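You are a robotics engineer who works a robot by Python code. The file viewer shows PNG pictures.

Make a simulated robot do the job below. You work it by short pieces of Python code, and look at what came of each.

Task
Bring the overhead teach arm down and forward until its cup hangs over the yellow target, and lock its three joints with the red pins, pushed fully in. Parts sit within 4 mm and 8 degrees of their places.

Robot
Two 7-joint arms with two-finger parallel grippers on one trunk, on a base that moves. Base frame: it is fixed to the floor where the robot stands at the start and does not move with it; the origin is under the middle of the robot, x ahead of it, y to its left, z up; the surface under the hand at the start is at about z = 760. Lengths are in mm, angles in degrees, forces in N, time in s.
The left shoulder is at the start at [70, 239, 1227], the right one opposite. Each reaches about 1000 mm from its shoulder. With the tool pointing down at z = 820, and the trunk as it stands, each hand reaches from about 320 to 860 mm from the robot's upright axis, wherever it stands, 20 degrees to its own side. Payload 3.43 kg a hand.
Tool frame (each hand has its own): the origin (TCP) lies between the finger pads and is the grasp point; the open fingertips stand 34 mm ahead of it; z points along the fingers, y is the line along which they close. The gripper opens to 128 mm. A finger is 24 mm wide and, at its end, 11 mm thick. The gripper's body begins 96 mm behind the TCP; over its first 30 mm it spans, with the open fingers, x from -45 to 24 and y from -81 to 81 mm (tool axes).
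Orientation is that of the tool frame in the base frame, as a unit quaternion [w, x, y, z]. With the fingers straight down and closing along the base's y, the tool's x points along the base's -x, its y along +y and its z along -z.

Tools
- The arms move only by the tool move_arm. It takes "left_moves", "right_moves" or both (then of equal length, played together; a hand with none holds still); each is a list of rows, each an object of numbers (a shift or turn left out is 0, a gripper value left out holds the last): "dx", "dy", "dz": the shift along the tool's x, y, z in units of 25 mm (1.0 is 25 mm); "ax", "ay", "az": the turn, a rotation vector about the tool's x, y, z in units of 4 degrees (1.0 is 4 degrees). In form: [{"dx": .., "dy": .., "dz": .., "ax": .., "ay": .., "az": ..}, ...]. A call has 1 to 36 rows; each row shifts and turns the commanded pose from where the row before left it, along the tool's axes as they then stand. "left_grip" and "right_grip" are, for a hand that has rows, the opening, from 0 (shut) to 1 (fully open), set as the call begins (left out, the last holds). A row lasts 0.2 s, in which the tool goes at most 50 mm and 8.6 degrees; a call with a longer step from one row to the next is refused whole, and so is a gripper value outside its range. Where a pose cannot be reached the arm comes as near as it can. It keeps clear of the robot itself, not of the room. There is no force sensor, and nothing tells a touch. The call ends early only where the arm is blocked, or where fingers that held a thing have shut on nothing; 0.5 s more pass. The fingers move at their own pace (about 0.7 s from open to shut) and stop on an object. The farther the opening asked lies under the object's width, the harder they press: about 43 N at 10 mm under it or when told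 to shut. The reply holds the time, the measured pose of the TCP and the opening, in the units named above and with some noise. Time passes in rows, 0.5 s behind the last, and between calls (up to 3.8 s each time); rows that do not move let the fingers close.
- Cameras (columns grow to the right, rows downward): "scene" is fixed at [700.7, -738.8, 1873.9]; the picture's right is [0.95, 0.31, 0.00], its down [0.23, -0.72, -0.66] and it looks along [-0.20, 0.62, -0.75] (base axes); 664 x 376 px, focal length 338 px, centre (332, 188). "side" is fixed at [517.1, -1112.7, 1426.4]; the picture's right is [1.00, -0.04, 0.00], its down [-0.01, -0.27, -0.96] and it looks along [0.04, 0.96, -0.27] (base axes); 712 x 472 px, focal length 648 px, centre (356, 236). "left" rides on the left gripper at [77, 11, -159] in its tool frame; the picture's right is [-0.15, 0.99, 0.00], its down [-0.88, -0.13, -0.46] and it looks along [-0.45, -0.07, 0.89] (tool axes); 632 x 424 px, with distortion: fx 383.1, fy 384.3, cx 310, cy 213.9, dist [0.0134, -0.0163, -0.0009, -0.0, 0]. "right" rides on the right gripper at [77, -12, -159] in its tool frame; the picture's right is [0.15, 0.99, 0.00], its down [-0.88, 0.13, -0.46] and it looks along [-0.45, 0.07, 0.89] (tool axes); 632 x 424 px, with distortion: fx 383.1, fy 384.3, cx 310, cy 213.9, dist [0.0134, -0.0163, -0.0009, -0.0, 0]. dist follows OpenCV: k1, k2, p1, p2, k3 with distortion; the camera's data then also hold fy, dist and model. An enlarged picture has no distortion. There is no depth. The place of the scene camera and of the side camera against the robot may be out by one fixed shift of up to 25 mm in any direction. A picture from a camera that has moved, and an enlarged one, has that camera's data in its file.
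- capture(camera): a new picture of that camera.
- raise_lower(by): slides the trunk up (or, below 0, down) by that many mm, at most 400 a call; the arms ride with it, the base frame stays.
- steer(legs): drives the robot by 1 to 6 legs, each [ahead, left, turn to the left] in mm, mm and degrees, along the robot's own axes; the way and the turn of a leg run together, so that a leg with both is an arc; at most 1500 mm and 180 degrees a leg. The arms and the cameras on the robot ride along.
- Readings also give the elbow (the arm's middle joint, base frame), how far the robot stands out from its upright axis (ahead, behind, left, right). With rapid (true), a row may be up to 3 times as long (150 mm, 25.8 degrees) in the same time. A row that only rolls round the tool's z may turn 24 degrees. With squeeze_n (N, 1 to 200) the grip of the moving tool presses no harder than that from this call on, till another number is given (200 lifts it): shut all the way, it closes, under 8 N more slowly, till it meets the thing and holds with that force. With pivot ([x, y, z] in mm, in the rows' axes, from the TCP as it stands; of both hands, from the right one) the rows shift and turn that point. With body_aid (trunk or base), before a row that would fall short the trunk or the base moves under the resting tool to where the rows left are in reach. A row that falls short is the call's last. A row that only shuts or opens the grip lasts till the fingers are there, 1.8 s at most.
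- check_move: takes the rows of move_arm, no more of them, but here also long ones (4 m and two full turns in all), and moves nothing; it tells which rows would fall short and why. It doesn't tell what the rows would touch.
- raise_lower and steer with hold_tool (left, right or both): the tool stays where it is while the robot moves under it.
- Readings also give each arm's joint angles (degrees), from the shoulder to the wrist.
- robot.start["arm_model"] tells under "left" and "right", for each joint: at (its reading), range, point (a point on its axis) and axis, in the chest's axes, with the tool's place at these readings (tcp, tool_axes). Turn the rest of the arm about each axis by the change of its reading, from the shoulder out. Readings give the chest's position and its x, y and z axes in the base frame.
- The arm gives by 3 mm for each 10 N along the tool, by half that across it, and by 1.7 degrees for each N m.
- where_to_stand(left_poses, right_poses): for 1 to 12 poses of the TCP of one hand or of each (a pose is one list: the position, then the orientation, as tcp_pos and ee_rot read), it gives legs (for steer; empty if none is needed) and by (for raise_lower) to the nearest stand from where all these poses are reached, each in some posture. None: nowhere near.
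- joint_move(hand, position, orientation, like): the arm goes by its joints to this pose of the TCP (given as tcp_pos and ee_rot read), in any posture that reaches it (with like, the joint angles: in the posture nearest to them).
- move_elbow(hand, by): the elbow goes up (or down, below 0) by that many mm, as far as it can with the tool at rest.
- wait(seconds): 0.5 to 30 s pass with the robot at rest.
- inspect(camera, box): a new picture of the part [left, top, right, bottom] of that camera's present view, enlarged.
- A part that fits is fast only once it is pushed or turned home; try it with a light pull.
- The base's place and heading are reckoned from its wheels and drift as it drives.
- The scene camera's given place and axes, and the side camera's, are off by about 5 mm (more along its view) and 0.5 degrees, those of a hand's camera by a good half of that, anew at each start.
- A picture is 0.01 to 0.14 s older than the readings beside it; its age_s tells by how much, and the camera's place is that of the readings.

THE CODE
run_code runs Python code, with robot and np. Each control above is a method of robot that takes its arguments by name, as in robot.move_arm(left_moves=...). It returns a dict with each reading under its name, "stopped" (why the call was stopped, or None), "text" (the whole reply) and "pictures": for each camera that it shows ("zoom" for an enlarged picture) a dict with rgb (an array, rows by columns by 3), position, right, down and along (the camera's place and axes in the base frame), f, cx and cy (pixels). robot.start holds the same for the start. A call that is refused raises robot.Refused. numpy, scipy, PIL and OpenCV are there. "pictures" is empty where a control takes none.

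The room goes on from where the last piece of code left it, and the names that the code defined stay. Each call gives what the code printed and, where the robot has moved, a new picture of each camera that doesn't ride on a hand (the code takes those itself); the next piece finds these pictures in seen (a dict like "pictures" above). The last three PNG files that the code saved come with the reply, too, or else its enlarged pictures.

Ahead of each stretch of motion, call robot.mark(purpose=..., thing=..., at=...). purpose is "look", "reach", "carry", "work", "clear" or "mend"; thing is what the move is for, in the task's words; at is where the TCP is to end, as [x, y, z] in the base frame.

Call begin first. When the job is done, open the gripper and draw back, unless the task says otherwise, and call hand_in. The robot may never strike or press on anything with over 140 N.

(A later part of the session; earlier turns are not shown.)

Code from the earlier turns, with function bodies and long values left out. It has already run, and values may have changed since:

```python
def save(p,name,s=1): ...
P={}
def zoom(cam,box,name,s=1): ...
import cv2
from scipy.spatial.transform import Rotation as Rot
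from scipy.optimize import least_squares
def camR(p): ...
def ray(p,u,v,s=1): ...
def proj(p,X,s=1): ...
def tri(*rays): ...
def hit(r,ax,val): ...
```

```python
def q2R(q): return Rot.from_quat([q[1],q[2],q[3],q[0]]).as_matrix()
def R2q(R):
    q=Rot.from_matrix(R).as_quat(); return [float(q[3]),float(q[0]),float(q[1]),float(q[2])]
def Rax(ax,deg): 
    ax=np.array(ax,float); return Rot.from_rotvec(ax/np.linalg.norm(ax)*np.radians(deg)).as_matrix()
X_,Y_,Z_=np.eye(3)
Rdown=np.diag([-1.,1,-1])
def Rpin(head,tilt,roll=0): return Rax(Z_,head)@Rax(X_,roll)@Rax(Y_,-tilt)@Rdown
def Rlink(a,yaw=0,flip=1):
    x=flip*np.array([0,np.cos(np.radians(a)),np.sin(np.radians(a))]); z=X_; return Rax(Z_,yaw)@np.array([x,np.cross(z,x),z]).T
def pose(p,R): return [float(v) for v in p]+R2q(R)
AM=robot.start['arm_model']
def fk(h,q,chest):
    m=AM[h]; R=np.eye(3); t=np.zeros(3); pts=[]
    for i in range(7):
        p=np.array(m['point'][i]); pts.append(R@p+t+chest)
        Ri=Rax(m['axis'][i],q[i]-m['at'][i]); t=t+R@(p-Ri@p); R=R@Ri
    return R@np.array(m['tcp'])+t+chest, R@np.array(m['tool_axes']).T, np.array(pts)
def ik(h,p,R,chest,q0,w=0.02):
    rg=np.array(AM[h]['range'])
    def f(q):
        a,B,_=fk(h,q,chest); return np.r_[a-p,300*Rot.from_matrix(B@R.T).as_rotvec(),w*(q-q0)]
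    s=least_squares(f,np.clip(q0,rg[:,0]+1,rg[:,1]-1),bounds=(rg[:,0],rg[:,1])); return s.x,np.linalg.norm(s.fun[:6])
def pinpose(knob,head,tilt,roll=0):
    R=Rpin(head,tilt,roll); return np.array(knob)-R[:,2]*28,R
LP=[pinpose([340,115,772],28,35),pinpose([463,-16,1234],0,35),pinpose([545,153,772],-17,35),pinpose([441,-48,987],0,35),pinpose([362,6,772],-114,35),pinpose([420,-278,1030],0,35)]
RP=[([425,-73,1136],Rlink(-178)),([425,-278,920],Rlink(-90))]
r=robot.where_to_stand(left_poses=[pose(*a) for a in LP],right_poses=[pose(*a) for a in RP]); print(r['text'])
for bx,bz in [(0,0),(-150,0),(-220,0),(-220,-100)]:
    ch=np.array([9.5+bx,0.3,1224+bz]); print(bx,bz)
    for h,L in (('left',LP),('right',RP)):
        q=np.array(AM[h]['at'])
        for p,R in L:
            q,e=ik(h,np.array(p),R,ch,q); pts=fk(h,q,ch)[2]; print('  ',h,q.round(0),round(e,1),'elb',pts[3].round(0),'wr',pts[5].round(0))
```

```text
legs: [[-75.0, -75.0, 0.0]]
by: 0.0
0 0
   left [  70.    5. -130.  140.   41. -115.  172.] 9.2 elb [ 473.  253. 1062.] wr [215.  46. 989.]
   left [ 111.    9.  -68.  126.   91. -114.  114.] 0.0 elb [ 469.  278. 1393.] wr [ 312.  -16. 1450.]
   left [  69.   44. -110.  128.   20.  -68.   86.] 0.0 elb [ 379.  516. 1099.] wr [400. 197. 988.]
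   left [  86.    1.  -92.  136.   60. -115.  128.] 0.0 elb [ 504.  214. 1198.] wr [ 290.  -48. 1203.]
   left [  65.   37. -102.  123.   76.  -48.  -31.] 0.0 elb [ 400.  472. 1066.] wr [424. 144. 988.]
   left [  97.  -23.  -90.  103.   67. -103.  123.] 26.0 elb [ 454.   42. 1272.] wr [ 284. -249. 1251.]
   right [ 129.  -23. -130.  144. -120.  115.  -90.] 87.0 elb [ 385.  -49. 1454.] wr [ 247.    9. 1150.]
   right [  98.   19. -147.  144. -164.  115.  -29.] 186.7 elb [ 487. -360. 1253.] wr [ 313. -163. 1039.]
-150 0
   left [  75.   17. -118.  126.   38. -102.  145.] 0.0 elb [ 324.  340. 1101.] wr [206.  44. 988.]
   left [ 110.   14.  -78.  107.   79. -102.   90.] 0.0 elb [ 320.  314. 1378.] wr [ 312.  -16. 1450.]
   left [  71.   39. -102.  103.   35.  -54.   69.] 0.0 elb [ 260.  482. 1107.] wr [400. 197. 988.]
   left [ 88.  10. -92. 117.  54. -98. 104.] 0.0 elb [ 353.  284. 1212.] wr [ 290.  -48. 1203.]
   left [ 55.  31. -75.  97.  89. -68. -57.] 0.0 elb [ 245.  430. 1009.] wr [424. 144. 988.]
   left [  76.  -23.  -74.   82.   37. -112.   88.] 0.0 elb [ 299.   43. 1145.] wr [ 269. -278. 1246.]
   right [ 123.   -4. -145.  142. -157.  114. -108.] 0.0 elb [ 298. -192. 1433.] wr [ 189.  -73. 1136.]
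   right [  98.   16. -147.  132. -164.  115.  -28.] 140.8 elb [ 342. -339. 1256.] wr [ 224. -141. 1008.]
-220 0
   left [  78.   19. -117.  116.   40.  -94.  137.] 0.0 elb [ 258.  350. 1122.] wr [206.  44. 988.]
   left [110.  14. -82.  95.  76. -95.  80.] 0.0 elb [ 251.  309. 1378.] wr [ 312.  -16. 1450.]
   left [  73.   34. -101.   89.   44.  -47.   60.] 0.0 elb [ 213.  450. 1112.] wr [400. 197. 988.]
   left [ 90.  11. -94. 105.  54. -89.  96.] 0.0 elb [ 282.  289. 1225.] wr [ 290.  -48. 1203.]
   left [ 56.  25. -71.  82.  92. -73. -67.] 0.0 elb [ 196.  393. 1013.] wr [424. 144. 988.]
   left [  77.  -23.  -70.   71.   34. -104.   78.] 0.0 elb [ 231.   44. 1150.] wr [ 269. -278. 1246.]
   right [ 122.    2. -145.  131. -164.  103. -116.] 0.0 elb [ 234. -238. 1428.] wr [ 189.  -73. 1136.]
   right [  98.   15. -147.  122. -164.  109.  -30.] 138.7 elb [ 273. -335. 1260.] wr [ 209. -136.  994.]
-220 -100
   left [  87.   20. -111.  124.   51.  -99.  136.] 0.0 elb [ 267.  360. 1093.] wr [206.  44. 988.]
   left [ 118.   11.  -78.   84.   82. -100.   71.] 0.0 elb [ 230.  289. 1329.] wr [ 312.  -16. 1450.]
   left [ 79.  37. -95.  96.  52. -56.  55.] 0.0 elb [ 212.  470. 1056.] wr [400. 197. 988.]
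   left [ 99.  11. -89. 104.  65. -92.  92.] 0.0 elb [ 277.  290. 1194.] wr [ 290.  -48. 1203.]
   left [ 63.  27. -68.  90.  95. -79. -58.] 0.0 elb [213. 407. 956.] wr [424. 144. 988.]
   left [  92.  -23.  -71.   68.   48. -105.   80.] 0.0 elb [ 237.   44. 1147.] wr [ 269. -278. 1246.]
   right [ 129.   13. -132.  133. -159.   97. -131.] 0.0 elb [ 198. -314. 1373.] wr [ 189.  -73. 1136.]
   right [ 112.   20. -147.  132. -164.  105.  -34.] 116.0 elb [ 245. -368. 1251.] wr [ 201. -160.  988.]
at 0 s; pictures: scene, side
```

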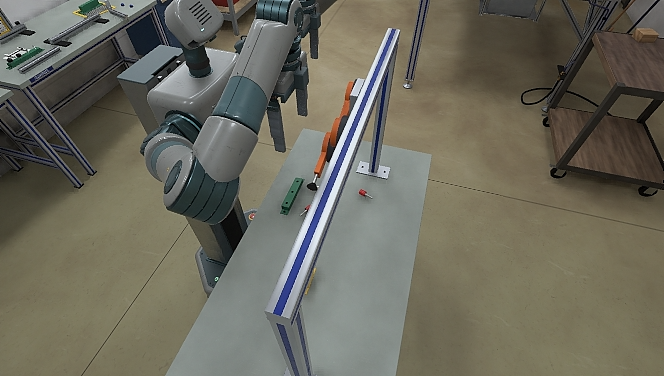

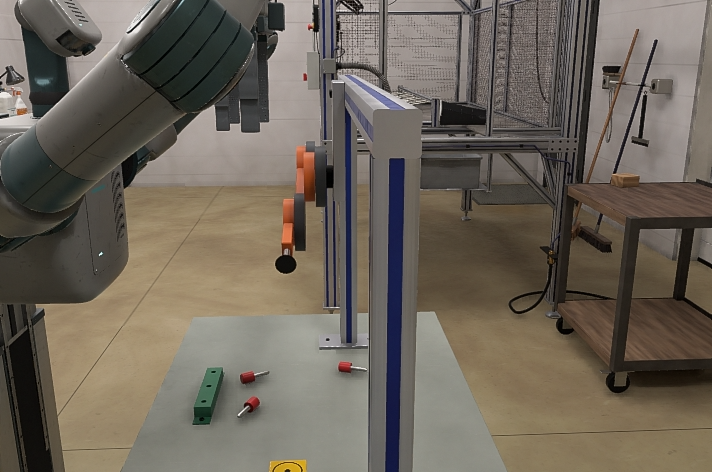

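```python
P['scene0']=robot.start['pictures']['scene']; P['side0']=robot.start['pictures']['side']
for n,uv in dict(leg1=(80,186),leg2=(93,173),leg3=(18,169),basefr=(208,293),basefl=(258,215)).items(): print(n,hit(ray('scene0',*uv),2,0 if 'leg' in n else 200))
for uv in [(302,129),(431,154),(166,375),(396,375)]: print('table',hit(ray('scene0',*uv),2,760))
for uv in [(22,90),(155,3),(12,95)]: print('bench',hit(ray('scene0',*uv),2,800))
zoom('scene',[0,0,330,330],'cz1',2)
for bx,by,bz in [(-280,-90,0),(-280,-90,-100),(-330,-90,-100)]:
    ch=np.array([9.5+bx,0.3+by,1224+bz]); print(bx,by,bz)
    q=np.array(AM['left']['at'])
    for p,R in LP:
        q,e=ik('left',np.array(p),R,ch,q); pts=fk('left',q,ch)[2]; print('   L',q.round(0),round(e,1),'elb',pts[3].round(0))
    for flip in (1,-1):
        q=np.array([90,35,-80,110,0,-60,60 if flip==1 else -100.])
        for p,a in (([300,-73,1136],-178),([425,-73,1136],-178),([425,-170,980],-130),([425,-278,920],-90)):
            q,e=ik('right',np.array(p),Rlink(a,0,flip),ch,q); pts=fk('right',q,ch)[2]; print('   R',flip,q.round(0),round(e,1),'elb',pts[3].round(0))
```

```text
leg1 [-1580.79   256.6      0.  ]
leg2 [-1588.78   393.35    -0.  ]
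leg3 [-2172.79   249.04     0.  ]
basefr [-136.45 -235.82  200.  ]
basefl [-112.92  297.38  200.  ]
table [130.54 519.24 760.  ]
table [786.93 534.94 760.  ]
table [ 161.4 -663.7  760. ]
table [ 807.15 -454.53  760.  ]
bench [-1476.75   308.33   800.  ]
bench [-1553.18  1590.52   800.  ]
bench [-1486.16   253.59   800.  ]
-280 -90 0
   L [  78.   31. -114.  112.   36.  -85.  124.] 0.0 elb [ 166.  347. 1132.]
   L [110.  22. -84.  91.  76. -90.  68.] 0.0 elb [ 178.  283. 1366.]
   L [ 73.  36. -98.  74.  59. -38.  37.] 0.0 elb [ 143.  377. 1114.]
   L [ 90.  22. -94. 103.  55. -82.  85.] 0.0 elb [ 205.  279. 1224.]
   L [ 58.  27. -67.  68.  96. -80. -82.] 0.0 elb [ 137.  319. 1027.]
   L [  66.  -17.  -54.   78.   17. -109.   60.] 0.0 elb [ 172.    1. 1081.]
   R 1 [  63.   10.  -83.  132.  -28. -115.  -19.] 0.0 elb [ 180. -375. 1039.]
   R 1 [ 66.  14. -77. 114. -20. -95. -13.] 0.0 elb [ 186. -403. 1061.]
   R 1 [ 42.  25. -69. 112. -38. -74.  39.] 0.0 elb [  74. -485.  937.]
   R 1 [ 28.  34. -55. 110. -44. -57.  82.] 0.0 elb [ -16. -547.  906.]
   R -1 [ 117.   -7. -131.  132.   28. -115. -119.] 0.0 elb [ 180. -251. 1399.]
   R -1 [ 117.   -3. -137.  114.   20.  -95. -125.] 0.0 elb [ 185. -285. 1400.]
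   R -1 [  93.   13. -138.  112.   -8. -100.  -85.] 0.0 elb [ 218. -404. 1222.]
   R -1 [  83.   30. -135.  110.  -26.  -92.  -48.] 0.0 elb [ 173. -521. 1155.]
-280 -90 -100
   L [  87.   34. -110.  120.   46.  -90.  122.] 0.0 elb [ 168.  362. 1096.]
   L [116.  19. -80.  80.  81. -95.  60.] 0.0 elb [ 165.  257. 1316.]
   L [ 79.  40. -93.  82.  63. -49.  35.] 0.0 elb [ 138.  400. 1057.]
   L [ 99.  22. -90. 102.  64. -86.  81.] 0.0 elb [ 201.  278. 1188.]
   L [ 64.  30. -66.  77. 100. -85. -73.] 0.0 elb [149. 341. 972.]
   L [  82.  -15.  -57.   75.   34. -111.   66.] 0.0 elb [ 200.   11. 1084.]
   R 1 [ 118.    5. -113.  134.   27. -115.   39.] 0.0 elb [ 180. -335. 1316.]
   R 1 [ 117.    9. -119.  116.   19.  -94.   34.] 0.0 elb [ 184. -367. 1304.]
   R 1 [  92.   24. -117.  120.   -9.  -97.   74.] 0.0 elb [ 199. -477. 1122.]
   R 1 [  79.   41. -112.  120.  -24.  -85.  110.] 0.0 elb [ 132. -585. 1049.]
   R -1 [ 118.    5. -113.  134.   27. -115. -141.] 0.0 elb [ 180. -335. 1316.]
   R -1 [ 117.    9. -119.  116.   19.  -94. -146.] 0.0 elb [ 184. -367. 1304.]
   R -1 [  92.   24. -117.  120.   -9.  -97. -106.] 0.0 elb [ 199. -477. 1122.]
   R -1 [  79.   41. -112.  120.  -24.  -85.  -70.] 0.0 elb [ 132. -585. 1049.]
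-330 -90 -100
   L [  88.   32. -110.  111.   48.  -85.  116.] 0.0 elb [ 124.  351. 1104.]
   L [116.  15. -83.  68.  80. -91.  52.] 0.0 elb [ 122.  229. 1315.]
   L [ 79.  34. -91.  69.  70. -47.  25.] 0.0 elb [ 112.  362. 1052.]
   L [ 98.  20. -90.  92.  64. -82.  74.] 0.0 elb [ 156.  262. 1184.]
   L [ 67.  24. -65.  62.  99. -88. -81.] 0.0 elb [123. 299. 983.]
   L [  85.  -16.  -59.   64.   36. -102.   62.] 0.0 elb [ 151.    7. 1108.]
   R 1 [ 108.   11. -106.  127.   16. -111.   24.] 0.0 elb [ 153. -378. 1251.]
   R 1 [ 107.   13. -109.  107.   12.  -90.   21.] 0.0 elb [ 155. -394. 1238.]
   R 1 [  82.   27. -104.  111.  -13.  -87.   63.] 0.0 elb [ 138. -493. 1065.]
   R 1 [ 69.  41. -95. 111. -25. -74. 102.] 0.0 elb [  67. -584.  998.]
   R -1 [ 115.    8. -113.  127.   21. -108. -147.] 0.0 elb [ 139. -363. 1294.]
   R -1 [ 113.   10. -116.  107.   16.  -88. -152.] 0.0 elb [ 144. -377. 1276.]
   R -1 [  88.   25. -112.  111.  -10.  -88. -110.] 0.0 elb [ 146. -483. 1102.]
   R -1 [  75.   40. -104.  111.  -24.  -77.  -72.] 0.0 elb [  82. -579. 1030.]
at 0 s; pictures: cz1.png
```

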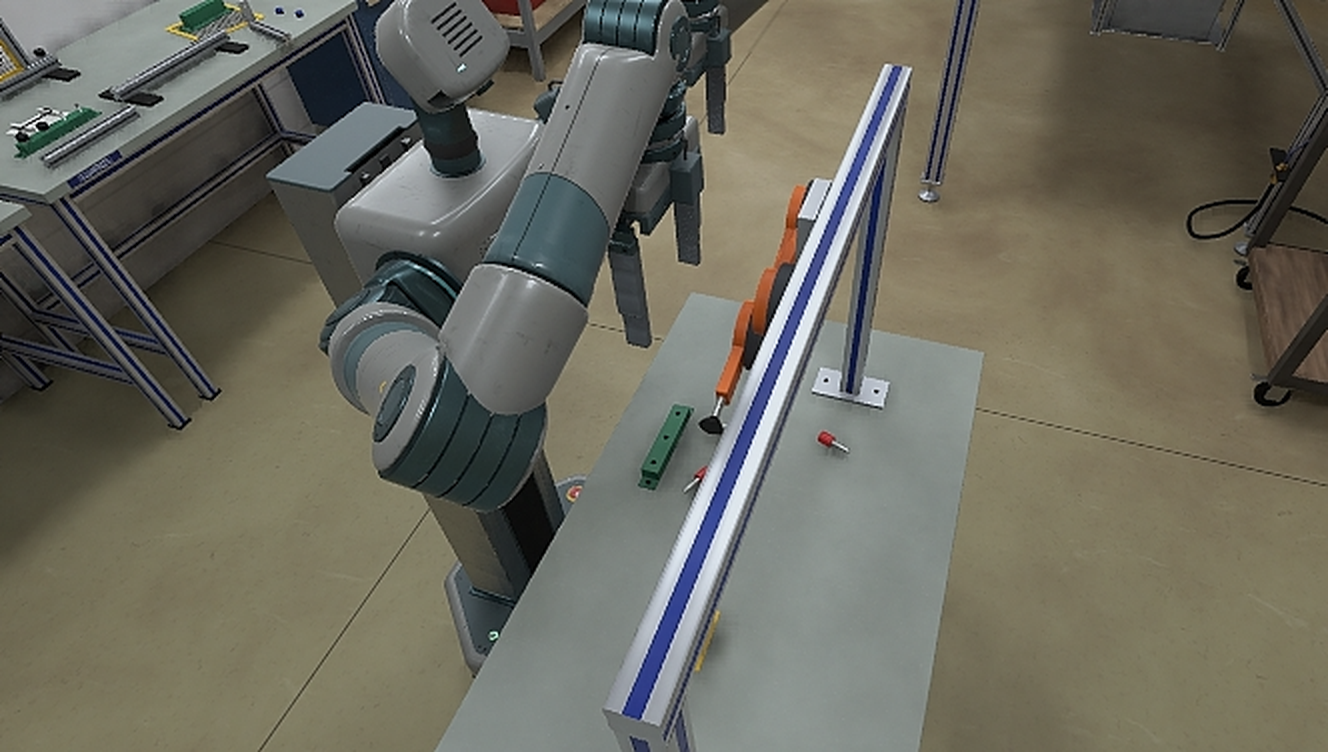

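```python
robot.mark(purpose='reach',thing='teach arm (stand from which its links and the red pins are in reach)',at=[91,-254,1355])
r=robot.steer(legs=[[-320,-90,0]]); print(r['text']); last=r
for c in ['left','right']:
    p=robot.capture(camera=c)['pictures'][c]; P[c+'1']=p; save(p,c+'1.png',2)
```

```text
time_s: 3.0
left_tcp_pos: [-12.4, 76.8, 1319.9]
left_ee_rot: [-0.003, -0.001, 1.0, -0.001]
left_finger_gap: 128.1
left_joint angles: [129.9, 40.1, -72.8, 125.2, 141.1, -103.0, 96.3]
left_elbow: [-3.3, 400.1, 1455.9]
right_tcp_pos: [78.9, -256.0, 1354.8]
right_ee_rot: [-0.001, 0.001, 1.0, 0.0]
right_finger_gap: 127.9
right_joint angles: [121.5, 34.9, -67.9, 109.1, -48.5, 115.1, -90.8]
right_elbow: [44.9, -553.5, 1429.3]
trunk travel left (down, up): [-707.0, 233.0]
robot x, y, heading: [-336.4, -92.1, -0.1]
stands out: [479.0, 299.0, 569.0, 539.0]
chest position: [-328.0, -92.1, 1226.8]
chest axes: [[1.0, 0.0013, -0.0038], [-0.0013, 1.0, -0.0002], [0.0038, 0.0002, 1.0]]
at 3 s; pictures: scene, side, left1.png, right1.png
```

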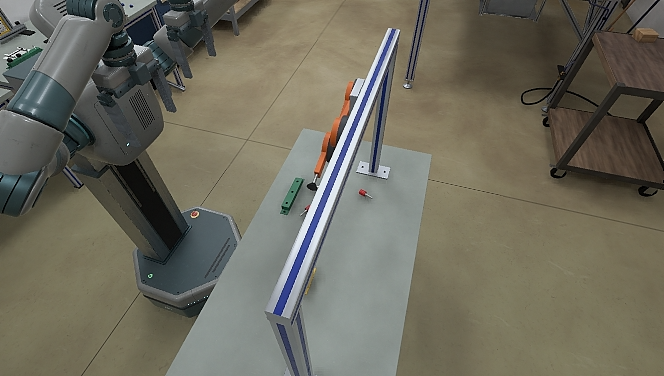

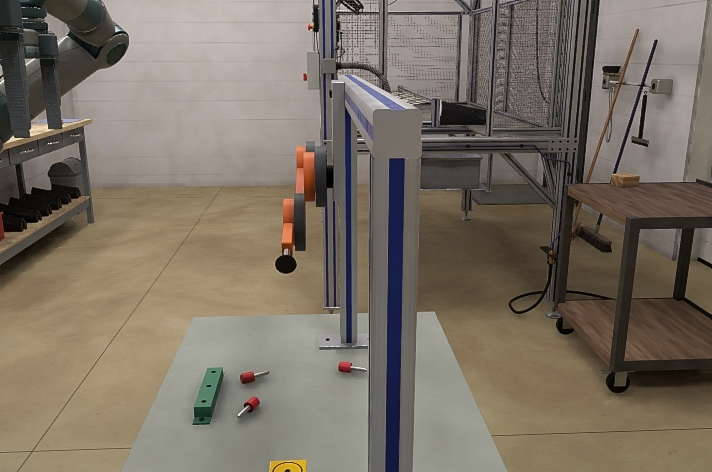

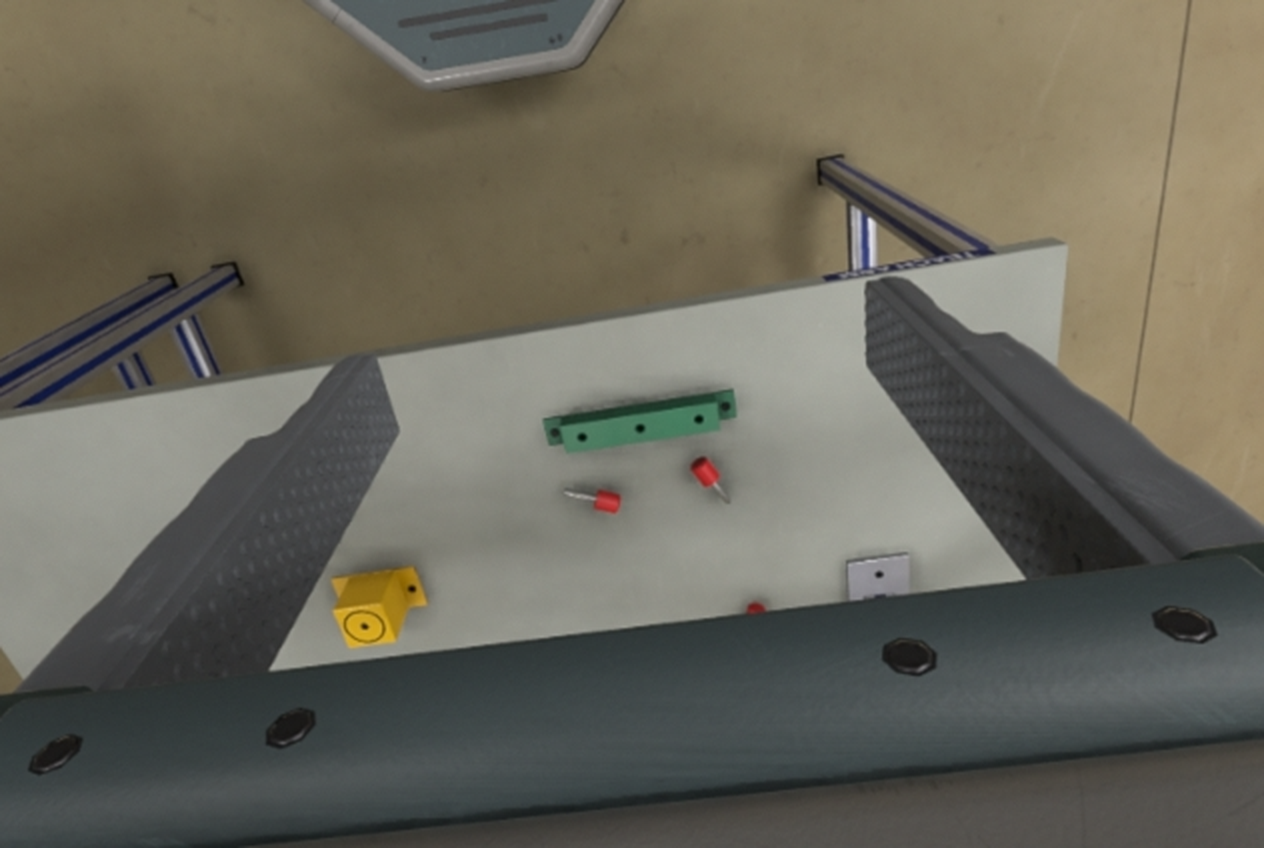

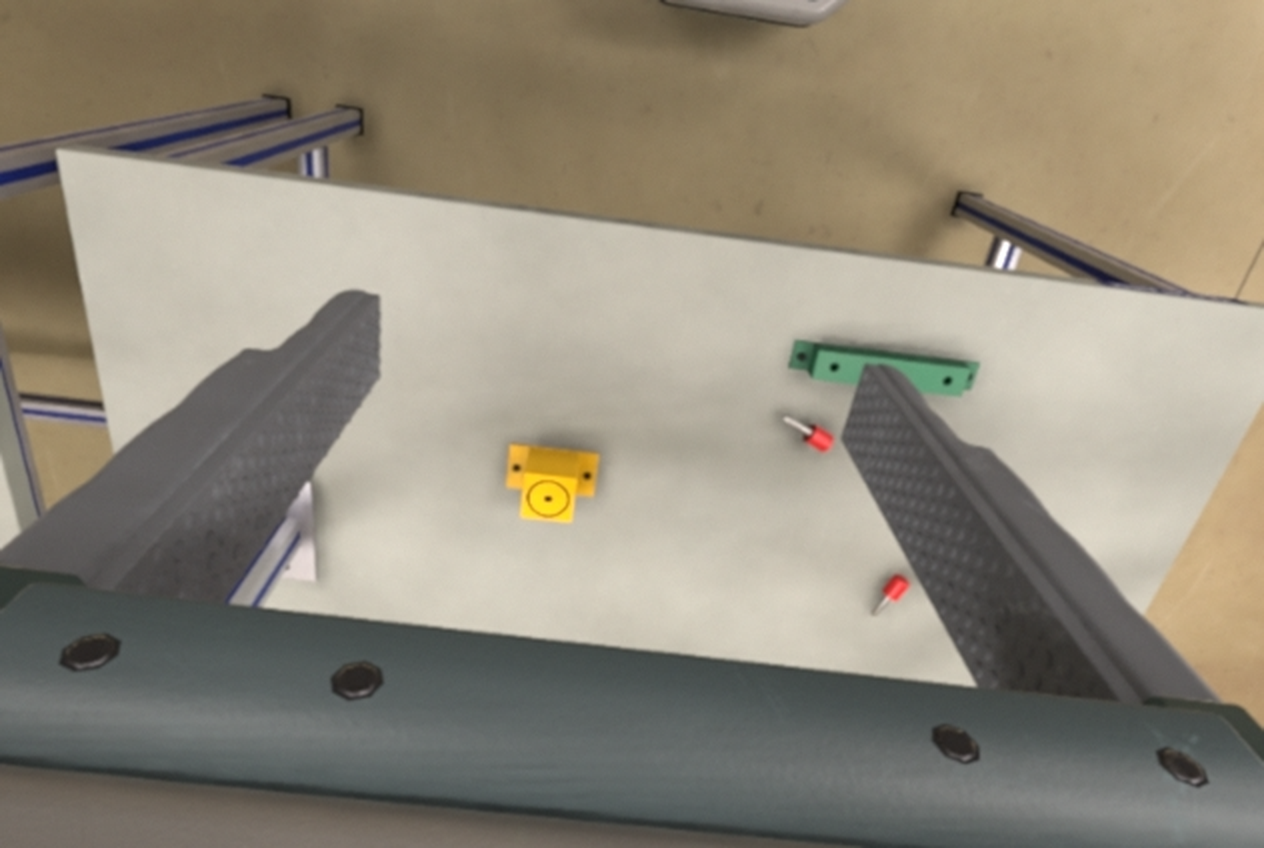

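```python
from scipy.spatial.transform import Slerp, RotationSpline
from scipy.interpolate import CubicSpline, PchipInterpolator
def meas(h,r=None):
    r=r or last; return np.array(r[h+'_tcp_pos'],float), q2R(r[h+'_ee_rot'])
CMD={h:meas(h) for h in ('left','right')}
def rows_of(p0,R0,poses):
    rows=[]
    for p,R in poses:
        d=R0.T@(p-p0)/25; a=np.degrees(Rot.from_matrix(R0.T@R).as_rotvec())/4
        rows.append(dict(dx=float(d[0]),dy=float(d[1]),dz=float(d[2]),ax=float(a[0]),ay=float(a[1]),az=float(a[2]))); p0,R0=p,R
    return rows
def prof(n):
    k=np.arange(n)+.5; ramp=min(3,n/2); v=np.minimum(1,np.minimum(k,n-k)/ramp); return np.cumsum(v)/v.sum()
def path(h,wps,v=40,w=7,n=None,start=None):
    W=[start or CMD[h]]+[(np.array(p,float),R) for p,R in wps]
    t=[0]
    for (a,A),(b,B) in zip(W,W[1:]): t.append(t[-1]+max(1e-3,np.linalg.norm(b-a)/v,np.degrees(Rot.from_matrix(A.T@B).magnitude())/w))
    t=np.array(t); fp=PchipInterpolator(t,np.array([a for a,_ in W])); fr=RotationSpline(t,Rot.from_matrix([A for _,A in W])) if len(W)>2 else Slerp(t,Rot.from_matrix([A for _,A in W]))
    if len(W)>2:
        Rr=W[-1][1]; fv=PchipInterpolator(t,np.array([Rot.from_matrix(A@Rr.T).as_rotvec() for _,A in W])); fr=lambda s:Rot.from_rotvec(fv(s))*Rot.from_matrix(Rr)
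    for m in ([n] if n else range(1,200)):
        s=np.minimum(prof(m)*t[-1],t[-1]); ps=[(fp(x),fr(x).as_matrix()) for x in s]
        rows=rows_of(*W[0],ps)
        if all(25*np.linalg.norm([q['dx'],q['dy'],q['dz']])<=v*1.1 and 4*np.linalg.norm([q['ax'],q['ay'],q['az']])<=w*1.1 for q in rows): break
    return ps
def brief(r,hs=('left','right')):
    print('t',r['time_s'],'stopped',r['stopped'],'chest',r['chest position'])
    for h in hs:
        p,R=meas(h,r); print(' ',h,p,'err',p-CMD[h][0],np.degrees(Rot.from_matrix(R@CMD[h][1].T).as_rotvec()),'gap',r[h+'_finger_gap'],'q',r[h+'_joint angles'],'elb',r[h+'_elbow'])
def run(left=None,right=None,check=False,**kw):
    global last
    a={}
    if left: a['left_moves']=rows_of(*CMD['left'],left)
    if right: a['right_moves']=rows_of(*CMD['right'],right)
    if check:
        r=robot.check_move(**a); print(len(left or right),'rows:',r['text']); return r
    r=robot.move_arm(**a,**kw); last=r
    if left: CMD['left']=left[-1]
    if right: CMD['right']=right[-1]
    brief(r,[h for h,x in (('left',left),('right',right)) if x])
    if r['stopped']: print(r['text'])
    return r
pl=path('left',[([150,135,1262],Rpin(-17,45))])
run(left=pl,check=True)
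ch=np.array(last['chest position'])+[5.8,0,-2.6]
pR=np.array([240,-85,1150.]); RR=Rlink(-178,15)
q0=np.array(last['right_joint angles'])
for seed in ([90,20,-90,120,0,-90,10],[75,20,-80,120,-10,-90,0]):
    q1,e=ik('right',pR,RR,ch,np.array(seed,float)); print(q1,e)
    for s in np.linspace(0,1,7):
        a,B,pts=fk('right',q0+(q1-q0)*s,ch); print('  ',a.round(0),B[:,2],pts[5].round(0),pts[3].round(0))
r=robot.capture(camera='left'); print(r.keys())
```

```text
10 rows: every row is in reach
[  84.72   20.44 -100.64  139.94  -11.44 -105.36    6.41] 0.0036414436545453427
   [  80. -257. 1355.] [ 0.  0. -1.] [  79. -257. 1591.] [  51. -552. 1429.]
   [  51. -108. 1310.] [-0.24  0.47 -0.85] [ 108. -218. 1511.] [  81. -535. 1396.]
   [  33.    4. 1320.] [-0.36  0.81 -0.46] [ 118. -188. 1427.] [ 106. -519. 1359.]
   [  66.   66. 1343.] [-0.19  0.98 -0.01] [ 112. -165. 1345.] [ 127. -502. 1319.]
   [ 144.   71. 1328.] [0.23 0.94 0.25] [  90. -151. 1270.] [ 142. -485. 1275.]
   [ 219.   18. 1254.] [0.69 0.69 0.21] [  56. -145. 1204.] [ 151. -468. 1229.]
   [ 240.  -85. 1150.] [ 0.97  0.26 -0.  ] [  12. -146. 1150.] [ 154. -451. 1182.]
[  72.71   21.34  -88.45  139.94  -15.93 -102.11   -7.27] 0.002843812482250912
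   [  80. -257. 1355.] [ 0.  0. -1.] [  79. -257. 1591.] [  51. -552. 1429.]
   [  53. -109. 1310.] [-0.25  0.48 -0.84] [ 111. -223. 1508.] [  86. -537. 1385.]
   [  34.    1. 1325.] [-0.38  0.83 -0.42] [ 123. -195. 1423.] [ 113. -521. 1336.]
   [  65.   57. 1357.] [-0.22  0.97  0.07] [ 117. -173. 1340.] [ 133. -505. 1281.]
   [ 143.   57. 1350.] [0.21 0.91 0.36] [  94. -157. 1265.] [ 143. -489. 1224.]
   [ 220.    7. 1273.] [0.69 0.66 0.3 ] [  58. -149. 1201.] [ 145. -473. 1164.]
   [ 240.  -85. 1150.] [ 0.97  0.26 -0.  ] [  12. -146. 1150.] [ 137. -457. 1105.]
dict_keys(['stopped', 'text', 'taken', 'pictures'])
at 3 s; pictures: scene, side
```

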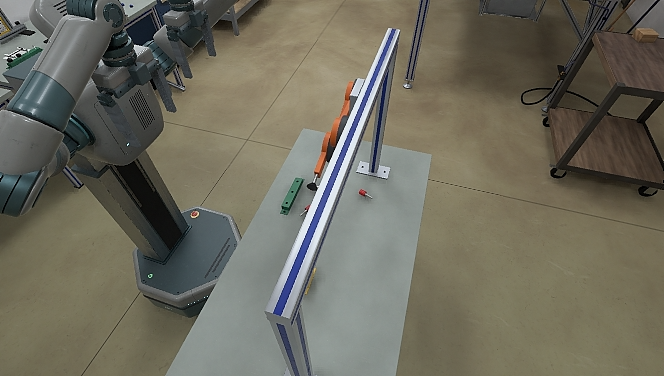

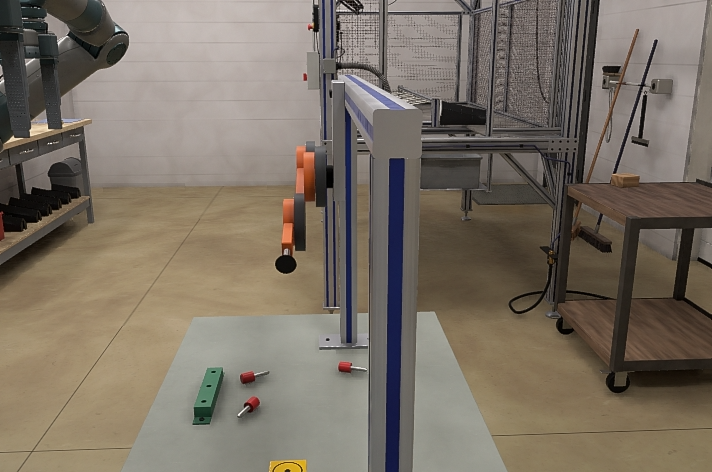

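```python
run(right=[(pR,RR),(np.array([340,-73,1136.]),Rlink(-178)),(np.array([425,-73,1136.]),Rlink(-178))],check=True)
run(right=[(pR,RR),(np.array([340,-73,1136.]),Rlink(-178)),(np.array([425,-73,1136.]),Rlink(-178)),(np.array([425,-170,1000.]),Rlink(-134)),(np.array([425,-278,920.]),Rlink(-90))],check=True)
def dev(q0,q1,h='right'):
    A=np.array([fk(h,q0+(q1-q0)*s,ch)[0] for s in np.linspace(0,1,21)]); a,b=A[0],A[-1]; d=b-a
    t=np.clip((A-a)@d/(d@d),0,1); return np.linalg.norm(A-a-t[:,None]*d,axis=1).max(),A[:,1].max(),A[:,0].max()
for p,yaw,pit in [([240,-85,1150],15,0),([260,-130,1160],15,0),([300,-90,1150],10,0),([220,-100,1200],35,0),([220,-120,1200],35,15),([200,-130,1220],40,25),([250,-100,1170],25,15),([330,-73,1136],0,0)]:
    for seed in ([90,20,-90,120,0,-90,10],[120,20,-110,120,10,-90,30],list(q0*[1,1,1,1,1,-1,1])):
        R=Rax(Z_,yaw)@Rax(Y_,pit)@Rlink(-178)
        q1,e=ik('right',np.array(p,float),R,ch,np.array(seed,float)); print(p,yaw,pit,q1.round(0),round(e,1),np.round(dev(q0,q1)))
```

```text
3 rows: every row is in reach
5 rows: right hand would fall short: row 4, 5 (row 4: joint 3, 5 at its end (1 is at the shoulder); short by 104.0 mm and 27.0 degrees; another posture of the arm reaches the last pose; with body_aid the robot looks for a place from which the rows are in reach)
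[240, -85, 1150] 15 0 [  85.   20. -101.  140.  -11. -105.    6.] 0.0 [270.  76. 241.]
[240, -85, 1150] 15 0 [ 105.   13. -122.  140.   -1. -108.   33.] 0.0 [281. 104. 240.]
[240, -85, 1150] 15 0 [ 55.  18. -70. 140. -21. -95. -27.] 0.0 [270.  51. 243.]
[260, -130, 1160] 15 0 [ 86.  29. -99. 141. -11. -98.   6.] 0.0 [263.  43. 260.]
[260, -130, 1160] 15 0 [ 107.   21. -123.  141.   -5. -101.   32.] 0.0 [275.  70. 260.]
[260, -130, 1160] 15 0 [ 56.  26. -67. 141. -15. -90. -25.] 0.0 [264.  21. 262.]
[300, -90, 1150] 10 0 [  85.   21.  -99.  131.   -9. -100.    8.] 0.0 [275.  74. 302.]
[300, -90, 1150] 10 0 [ 106.   14. -121.  131.    1. -102.   33.] 0.0 [286. 103. 300.]
[300, -90, 1150] 10 0 [ 55.  18. -67. 131. -21. -91. -26.] 0.0 [276.  51. 303.]
[220, -100, 1200] 35 0 [ 85.  37. -90. 144.  -5. -71.   1.] 10.9 [220.  10. 230.]
[220, -100, 1200] 35 0 [ 110.   32. -120.  144.  -12.  -75.   28.] 10.9 [214.  31. 230.]
[220, -100, 1200] 35 0 [ 54.  29. -54. 144.   6. -72. -34.] 10.8 [243. -12. 230.]
[220, -120, 1200] 35 15 [ 97.  40. -89. 144.  23. -69.  -3.] 7.7 [242.  -3. 227.]
[220, -120, 1200] 35 15 [ 120.   36. -117.  144.   14.  -61.   21.] 7.7 [232.  12. 227.]
[220, -120, 1200] 35 15 [ 61.  28. -46. 144.  30. -86. -38.] 7.7 [271. -27. 231.]
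[200, -130, 1220] 40 25 [104.  44. -86. 143.  46. -63. -12.] 0.0 [253. -19. 200.]
[200, -130, 1220] 40 25 [ 132.   39. -119.  143.   33.  -47.   13.] 0.0 [234.  -6. 200.]
[200, -130, 1220] 40 25 [ 71.  31. -44. 143.  50. -90. -36.] 0.0 [286. -40. 208.]
[250, -100, 1170] 25 15 [ 93.  31. -92. 141.  16. -84.   3.] 0.0 [265.  36. 250.]
[250, -100, 1170] 25 15 [ 115.   26. -117.  141.   14.  -78.   27.] 0.0 [263.  57. 250.]
[250, -100, 1170] 25 15 [ 56.  19. -51. 141.  13. -96. -39.] 0.0 [287.   9. 257.]
[330, -73, 1136] 0 0 [  84.   14.  -99.  120.   -8. -108.    9.] 0.0 [295. 101. 338.]
[330, -73, 1136] 0 0 [ 103.    7. -119.  120.    8. -108.   34.] 0.0 [306. 131. 335.]
[330, -73, 1136] 0 0 [ 55.  10. -68. 120. -28. -96. -26.] 0.0 [294.  77. 337.]
at 3 s; pictures: scene, side
```

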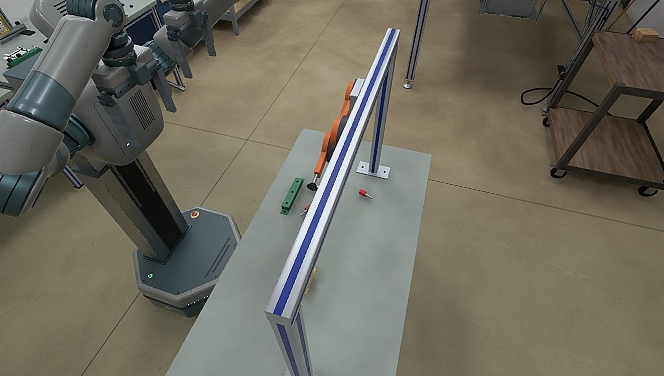

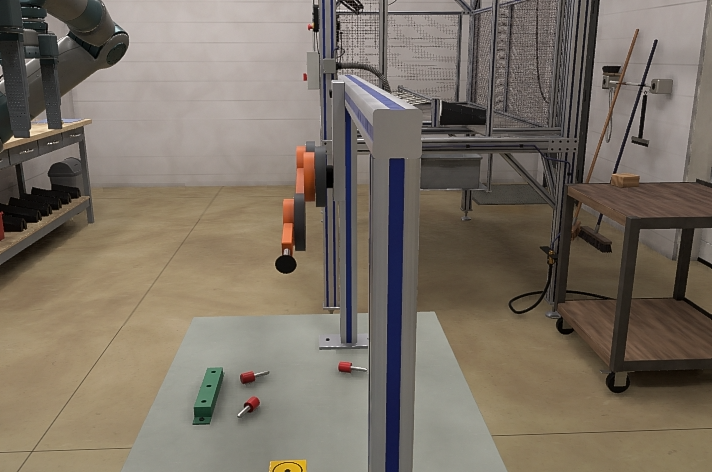

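```python
rg=np.array(AM['right']['range'])
def cost(q):
    a,B,pts=fk('right',q,ch)
    d,ym,xm=dev(q0,q)
    return np.r_[(a-[205,-150,1235])*1.0, np.degrees(Rot.from_matrix(B@RR.T).as_rotvec())*0.7,(q[5]+38)*4,max(0,d-150)*2,max(0,q[3]-134)*8,(q-q0)[:3]*0.25,(q[4]+10)*0.4]
s=least_squares(cost,np.array([110,40,-110,130,-10,-38,0.]),bounds=(rg[:,0]+5,rg[:,1]-5)); q1=s.x
a,B,pts=fk('right',q1,ch); print(q1,a,B[:,2],pts[3],dev(q0,q1),np.degrees(Rot.from_matrix(B@RR.T).as_rotvec()))
for s_ in np.linspace(0,1,7):
    a_,B_,pts=fk('right',q0+(q1-q0)*s_,ch); print('  ',a_.round(0),B_[:,2],pts[5].round(0),pts[3].round(0))
q=q1.copy()
for p,R in path('right',[([285,-100,1160],Rlink(-178,20)),([380,-73,1136],Rlink(-178,0))],start=(a,B)):
    q,e=ik('right',p,R,ch,q); print(p.round(0),q.round(0),round(e,1))
```

```text
[ 82.41  53.65 -96.85 135.11 -61.93 -37.76  39.05] [ 216.04 -147.91 1234.1 ] [0.5  0.77 0.38] [  20.94 -657.43 1184.81] (np.float64(99.23018292376291), np.float64(-67.98108582876665), np.float64(216.03587943673853)) [  6.36 -23.79  39.58]
   [  80. -257. 1355.] [ 0.  0. -1.] [  79. -257. 1591.] [  51. -552. 1429.]
   [ 102. -181. 1298.] [-0.07  0.36 -0.93] [ 119. -265. 1517.] [  62. -571. 1385.]
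   [ 123. -118. 1264.] [-0.09  0.66 -0.74] [ 145. -275. 1439.] [  67. -590. 1341.]
   [ 145.  -79. 1249.] [-0.04  0.88 -0.47] [ 155. -287. 1359.] [  65. -608. 1298.]
   [ 170.  -68. 1245.] [ 0.09  0.99 -0.15] [ 150. -301. 1281.] [  56. -625. 1257.]
   [ 196.  -92. 1243.] [0.28 0.95 0.15] [ 130. -315. 1208.] [  41. -642. 1219.]
   [ 216. -148. 1234.] [0.5  0.77 0.38] [  97. -331. 1144.] [  21. -657. 1185.]
[ 216. -147. 1232.] [ 83.  53. -98. 136. -59. -39.  37.] 0.0
[ 217. -143. 1225.] [  86.   52. -100.  138.  -51.  -42.   31.] 0.0
[ 221. -137. 1213.] [  89.   50. -104.  140.  -39.  -49.   23.] 0.0
[ 230. -130. 1200.] [  91.   46. -106.  142.  -29.  -58.   18.] 0.0
[ 243. -122. 1188.] [  93.   41. -106.  142.  -20.  -67.   15.] 0.0
[ 257. -114. 1177.] [  93.   36. -106.  141.  -14.  -76.   13.] 0.0
[ 274. -105. 1166.] [  92.   31. -105.  138.  -10.  -84.   12.] 0.0
[ 293.  -97. 1156.] [  90.   26. -104.  134.   -9.  -91.   12.] 0.0
[ 323.  -87. 1148.] [  89.   21. -103.  127.   -8.  -96.   12.] 0.0
[ 353.  -80. 1141.] [  88.   17. -102.  120.   -6.  -98.   12.] 0.0
[ 373.  -75. 1137.] [  87.   15. -102.  114.   -6.  -99.   12.] 0.0
[ 380.  -73. 1136.] [  87.   14. -101.  113.   -5.  -99.   12.] 0.0
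at 3 s; pictures: none, as the robot has not moved
```

```python
def cost(q):
    a,B,pts=fk('right',q,ch)
    d,ym,xm=dev(q0,q)
    return np.r_[(a-[225,-140,1200])*1.0, np.degrees(Rot.from_matrix(B@RR.T).as_rotvec())*0.7,(q[5]+52)*3,max(0,d-150)*3,max(0,q[3]-138)*10,(q-q0)[:3]*0.2,max(0,B[2,2]+0.05)*300,max(0,-125-q[2])*3]
s=least_squares(cost,np.array([110,40,-110,130,-10,-50,0.]),bounds=(rg[:,0]+4,rg[:,1]-4)); q1=s.x
a,B,pts=fk('right',q1,ch); print(q1,a,B[:,2],pts[3],dev(q0,q1),np.degrees(Rot.from_matrix(B@RR.T).as_rotvec()))
for s_ in np.linspace(0,1,7):
    a_,B_,pts=fk('right',q0+(q1-q0)*s_,ch); print('  ',a_.round(0),B_[:,2],pts[5].round(0),pts[3].round(0))
q=q1.copy()
for p,R in path('right',[([300,-100,1160],Rlink(-178,20)),([380,-73,1136],Rlink(-178,0))],start=(a,B)):
    q,e=ik('right',p,R,ch,q); print(p.round(0),q.round(0),round(e,1))
def vcam(h,p,R):
    p0,R0=meas(h); c=dict(P[h+'1']); M=R@R0.T
    c['position']=p+M@(c['position']-p0)
    for k in ('right','down','along'): c[k]=M@c[k]
    return c
CAMT={}
for h in ('left','right'):
    p0,R0=meas(h); c=P[h+'1']; CAMT[h]=(R0.T@(c['position']-p0),R0.T@camR(c)); print(CAMT[h])
def vcam(h,p,R):
    c=dict(P[h+'1']); c['position']=np.array(p)+R@CAMT[h][0]; M=R@CAMT[h][1]
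    c['right'],c['down'],c['along']=M.T; return c
print(proj(vcam('right',a,B),[[478,-23,1205],[456,200,1192],[435,7,1138]],2))
```

```text
[ 114.87   44.43 -127.22  139.06  -28.48  -46.4    38.11] [ 237.31 -133.04 1194.42] [ 0.66  0.75 -0.01] [  45.73 -612.97 1344.1 ] (np.float64(151.20087288584114), np.float64(-40.07250650620321), np.float64(237.30996070093767)) [-0.19  0.67 33.78]
   [  80. -257. 1355.] [ 0.  0. -1.] [  79. -257. 1591.] [  51. -552. 1429.]
   [  75. -172. 1302.] [-0.13  0.31 -0.94] [ 105. -245. 1525.] [  53. -561. 1416.]
   [  75. -102. 1271.] [-0.2   0.6  -0.78] [ 122. -243. 1454.] [  54. -570. 1402.]
   [  93.  -55. 1255.] [-0.15  0.83 -0.54] [ 129. -250. 1383.] [  54. -580. 1387.]
   [ 133.  -40. 1244.] [ 0.04  0.95 -0.3 ] [ 124. -265. 1315.] [  53. -591. 1373.]
   [ 187.  -65. 1226.] [ 0.33  0.94 -0.11] [ 108. -286. 1252.] [  50. -602. 1358.]
   [ 237. -133. 1194.] [ 0.66  0.75 -0.01] [  82. -311. 1197.] [  46. -613. 1344.]
[ 239. -132. 1193.] [ 115.   44. -127.  139.  -27.  -49.   37.] 0.0
[ 243. -128. 1189.] [ 114.   41. -127.  140.  -24.  -55.   36.] 0.0
[ 254. -122. 1182.] [ 113.   36. -127.  140.  -20.  -65.   34.] 0.0
[ 269. -114. 1174.] [ 110.   31. -125.  139.  -15.  -75.   32.] 0.0
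[ 288. -105. 1165.] [ 108.   25. -124.  136.  -10.  -84.   32.] 0.0
[ 308.  -97. 1157.] [ 106.   20. -122.  132.   -5.  -91.   31.] 0.0
[ 333.  -88. 1149.] [ 104.   16. -120.  125.   -0.  -95.   31.] 0.0
[ 358.  -80. 1142.] [ 102.   12. -118.  119.    3.  -98.   30.] 0.0
[ 375.  -75. 1137.] [ 101.   10. -117.  114.    5.  -99.   30.] 0.0
[ 380.  -73. 1136.] [ 101.    9. -117.  113.    5.  -99.   30.] 0.0
(array([  78.73,   11.34, -158.35]), array([[-0.15, -0.88, -0.45],
       [ 0.99, -0.13, -0.07],
       [ 0.  , -0.46,  0.89]]))
(array([  77.49,  -11.95, -157.75]), array([[ 0.15, -0.88, -0.45],
       [ 0.99,  0.13,  0.07],
       [ 0.  , -0.45,  0.89]]))
[[619.15 -44.67]
 [609.79 242.77]
 [747.6  101.84]]
at 3 s; pictures: none, as the robot has not moved
```

```python
robot.mark(purpose='reach',thing='teach arm, last link by the cup',at=[425,-73,1136])
r=robot.joint_move(hand='right',position=[float(x) for x in a],orientation=R2q(Rot.from_matrix(B).as_matrix()),like=[float(x) for x in q1]); last=r
CMD['right']=(a.copy(),Rot.from_matrix(B).as_matrix()); brief(r)
def cap(c,name,s=2):
    p=robot.capture(camera=c)['pictures'][c]; P[name]=p; save(p,name+'.png',s); return p
cap('right','right2');
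```

```text
t 8.6 stopped None chest [-329.6, -93.0, 1225.7]
  left [ -13.3   76.1 1319.8] err [-0.9 -0.7 -0.1] [ 0.   -0.11  0.  ] gap 128.1 q [129.9, 40.1, -72.8, 125.1, 141.1, -103.0, 96.3] elb [-3.3, 400.1, 1455.9]
  right [ 237.  -133.8 1193.6] err [-0.31 -0.76 -0.82] [ 0.06  0.14 -0.21] gap 127.9 q [111.6, 46.1, -122.4, 138.6, -25.2, -44.5, 33.4] elb [39.0, -620.0, 1328.5]
at 9 s; pictures: scene, side, right2.png
```

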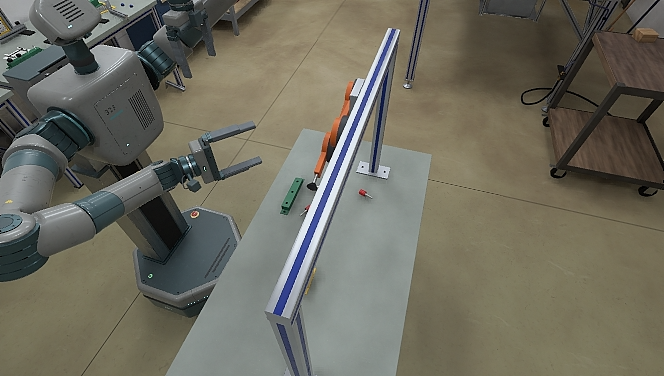

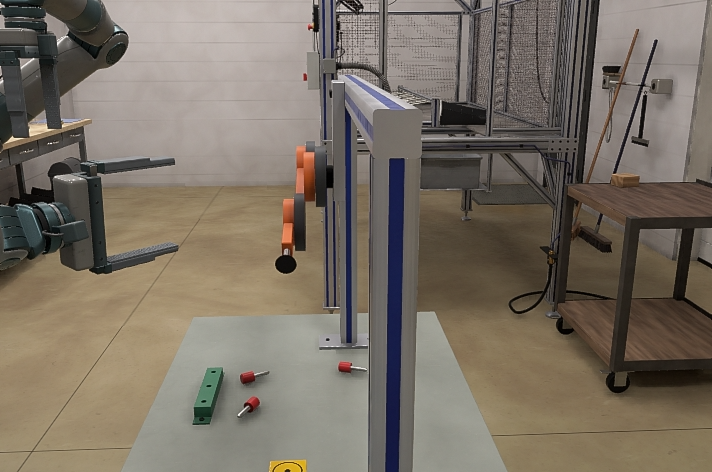

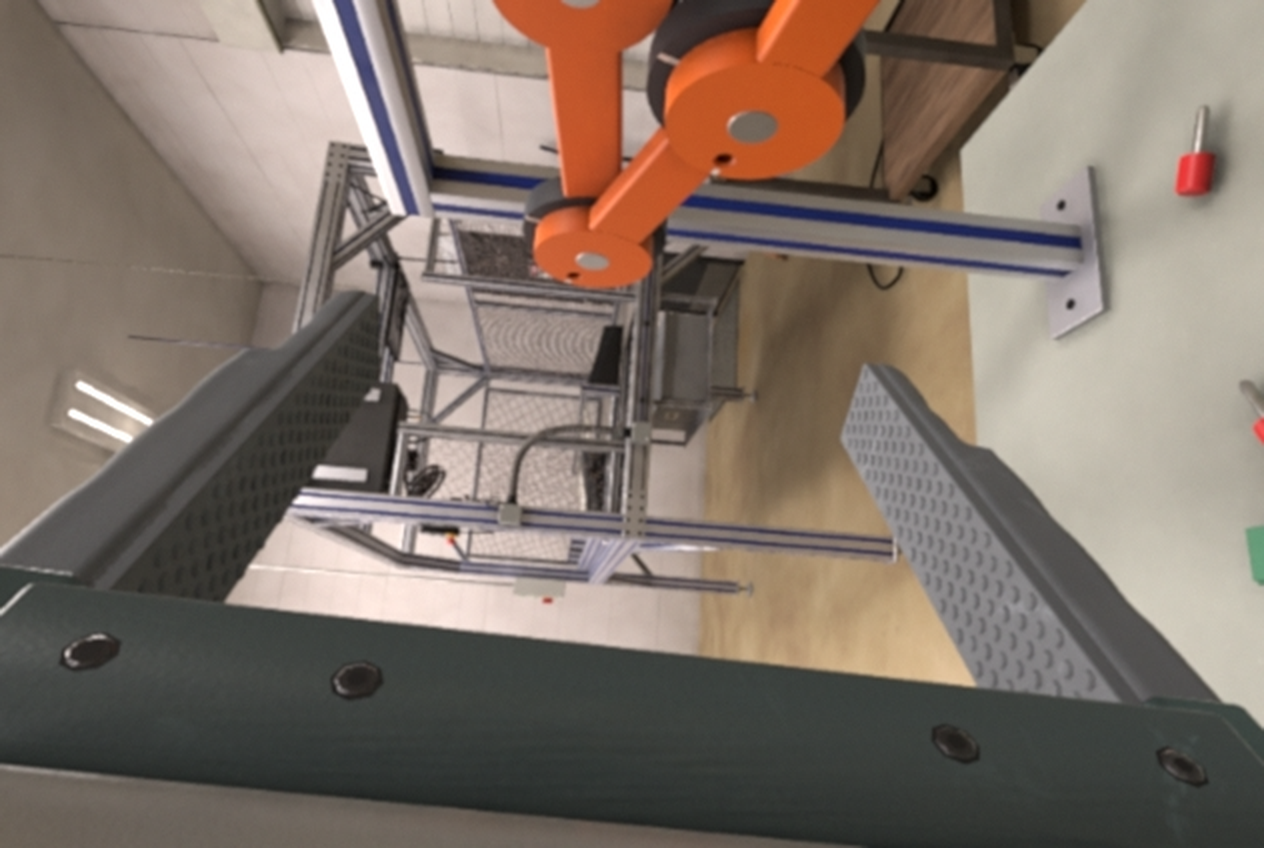

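```python
zoom('right',[245,80,351,151],'r2a',2)
zoom('right',[300,0,450,100],'r2b',2)
zoom('right',[480,40,632,180],'r2c',2);
```

```text
at 9 s; pictures: r2a.png, r2b.png, r2c.png
```

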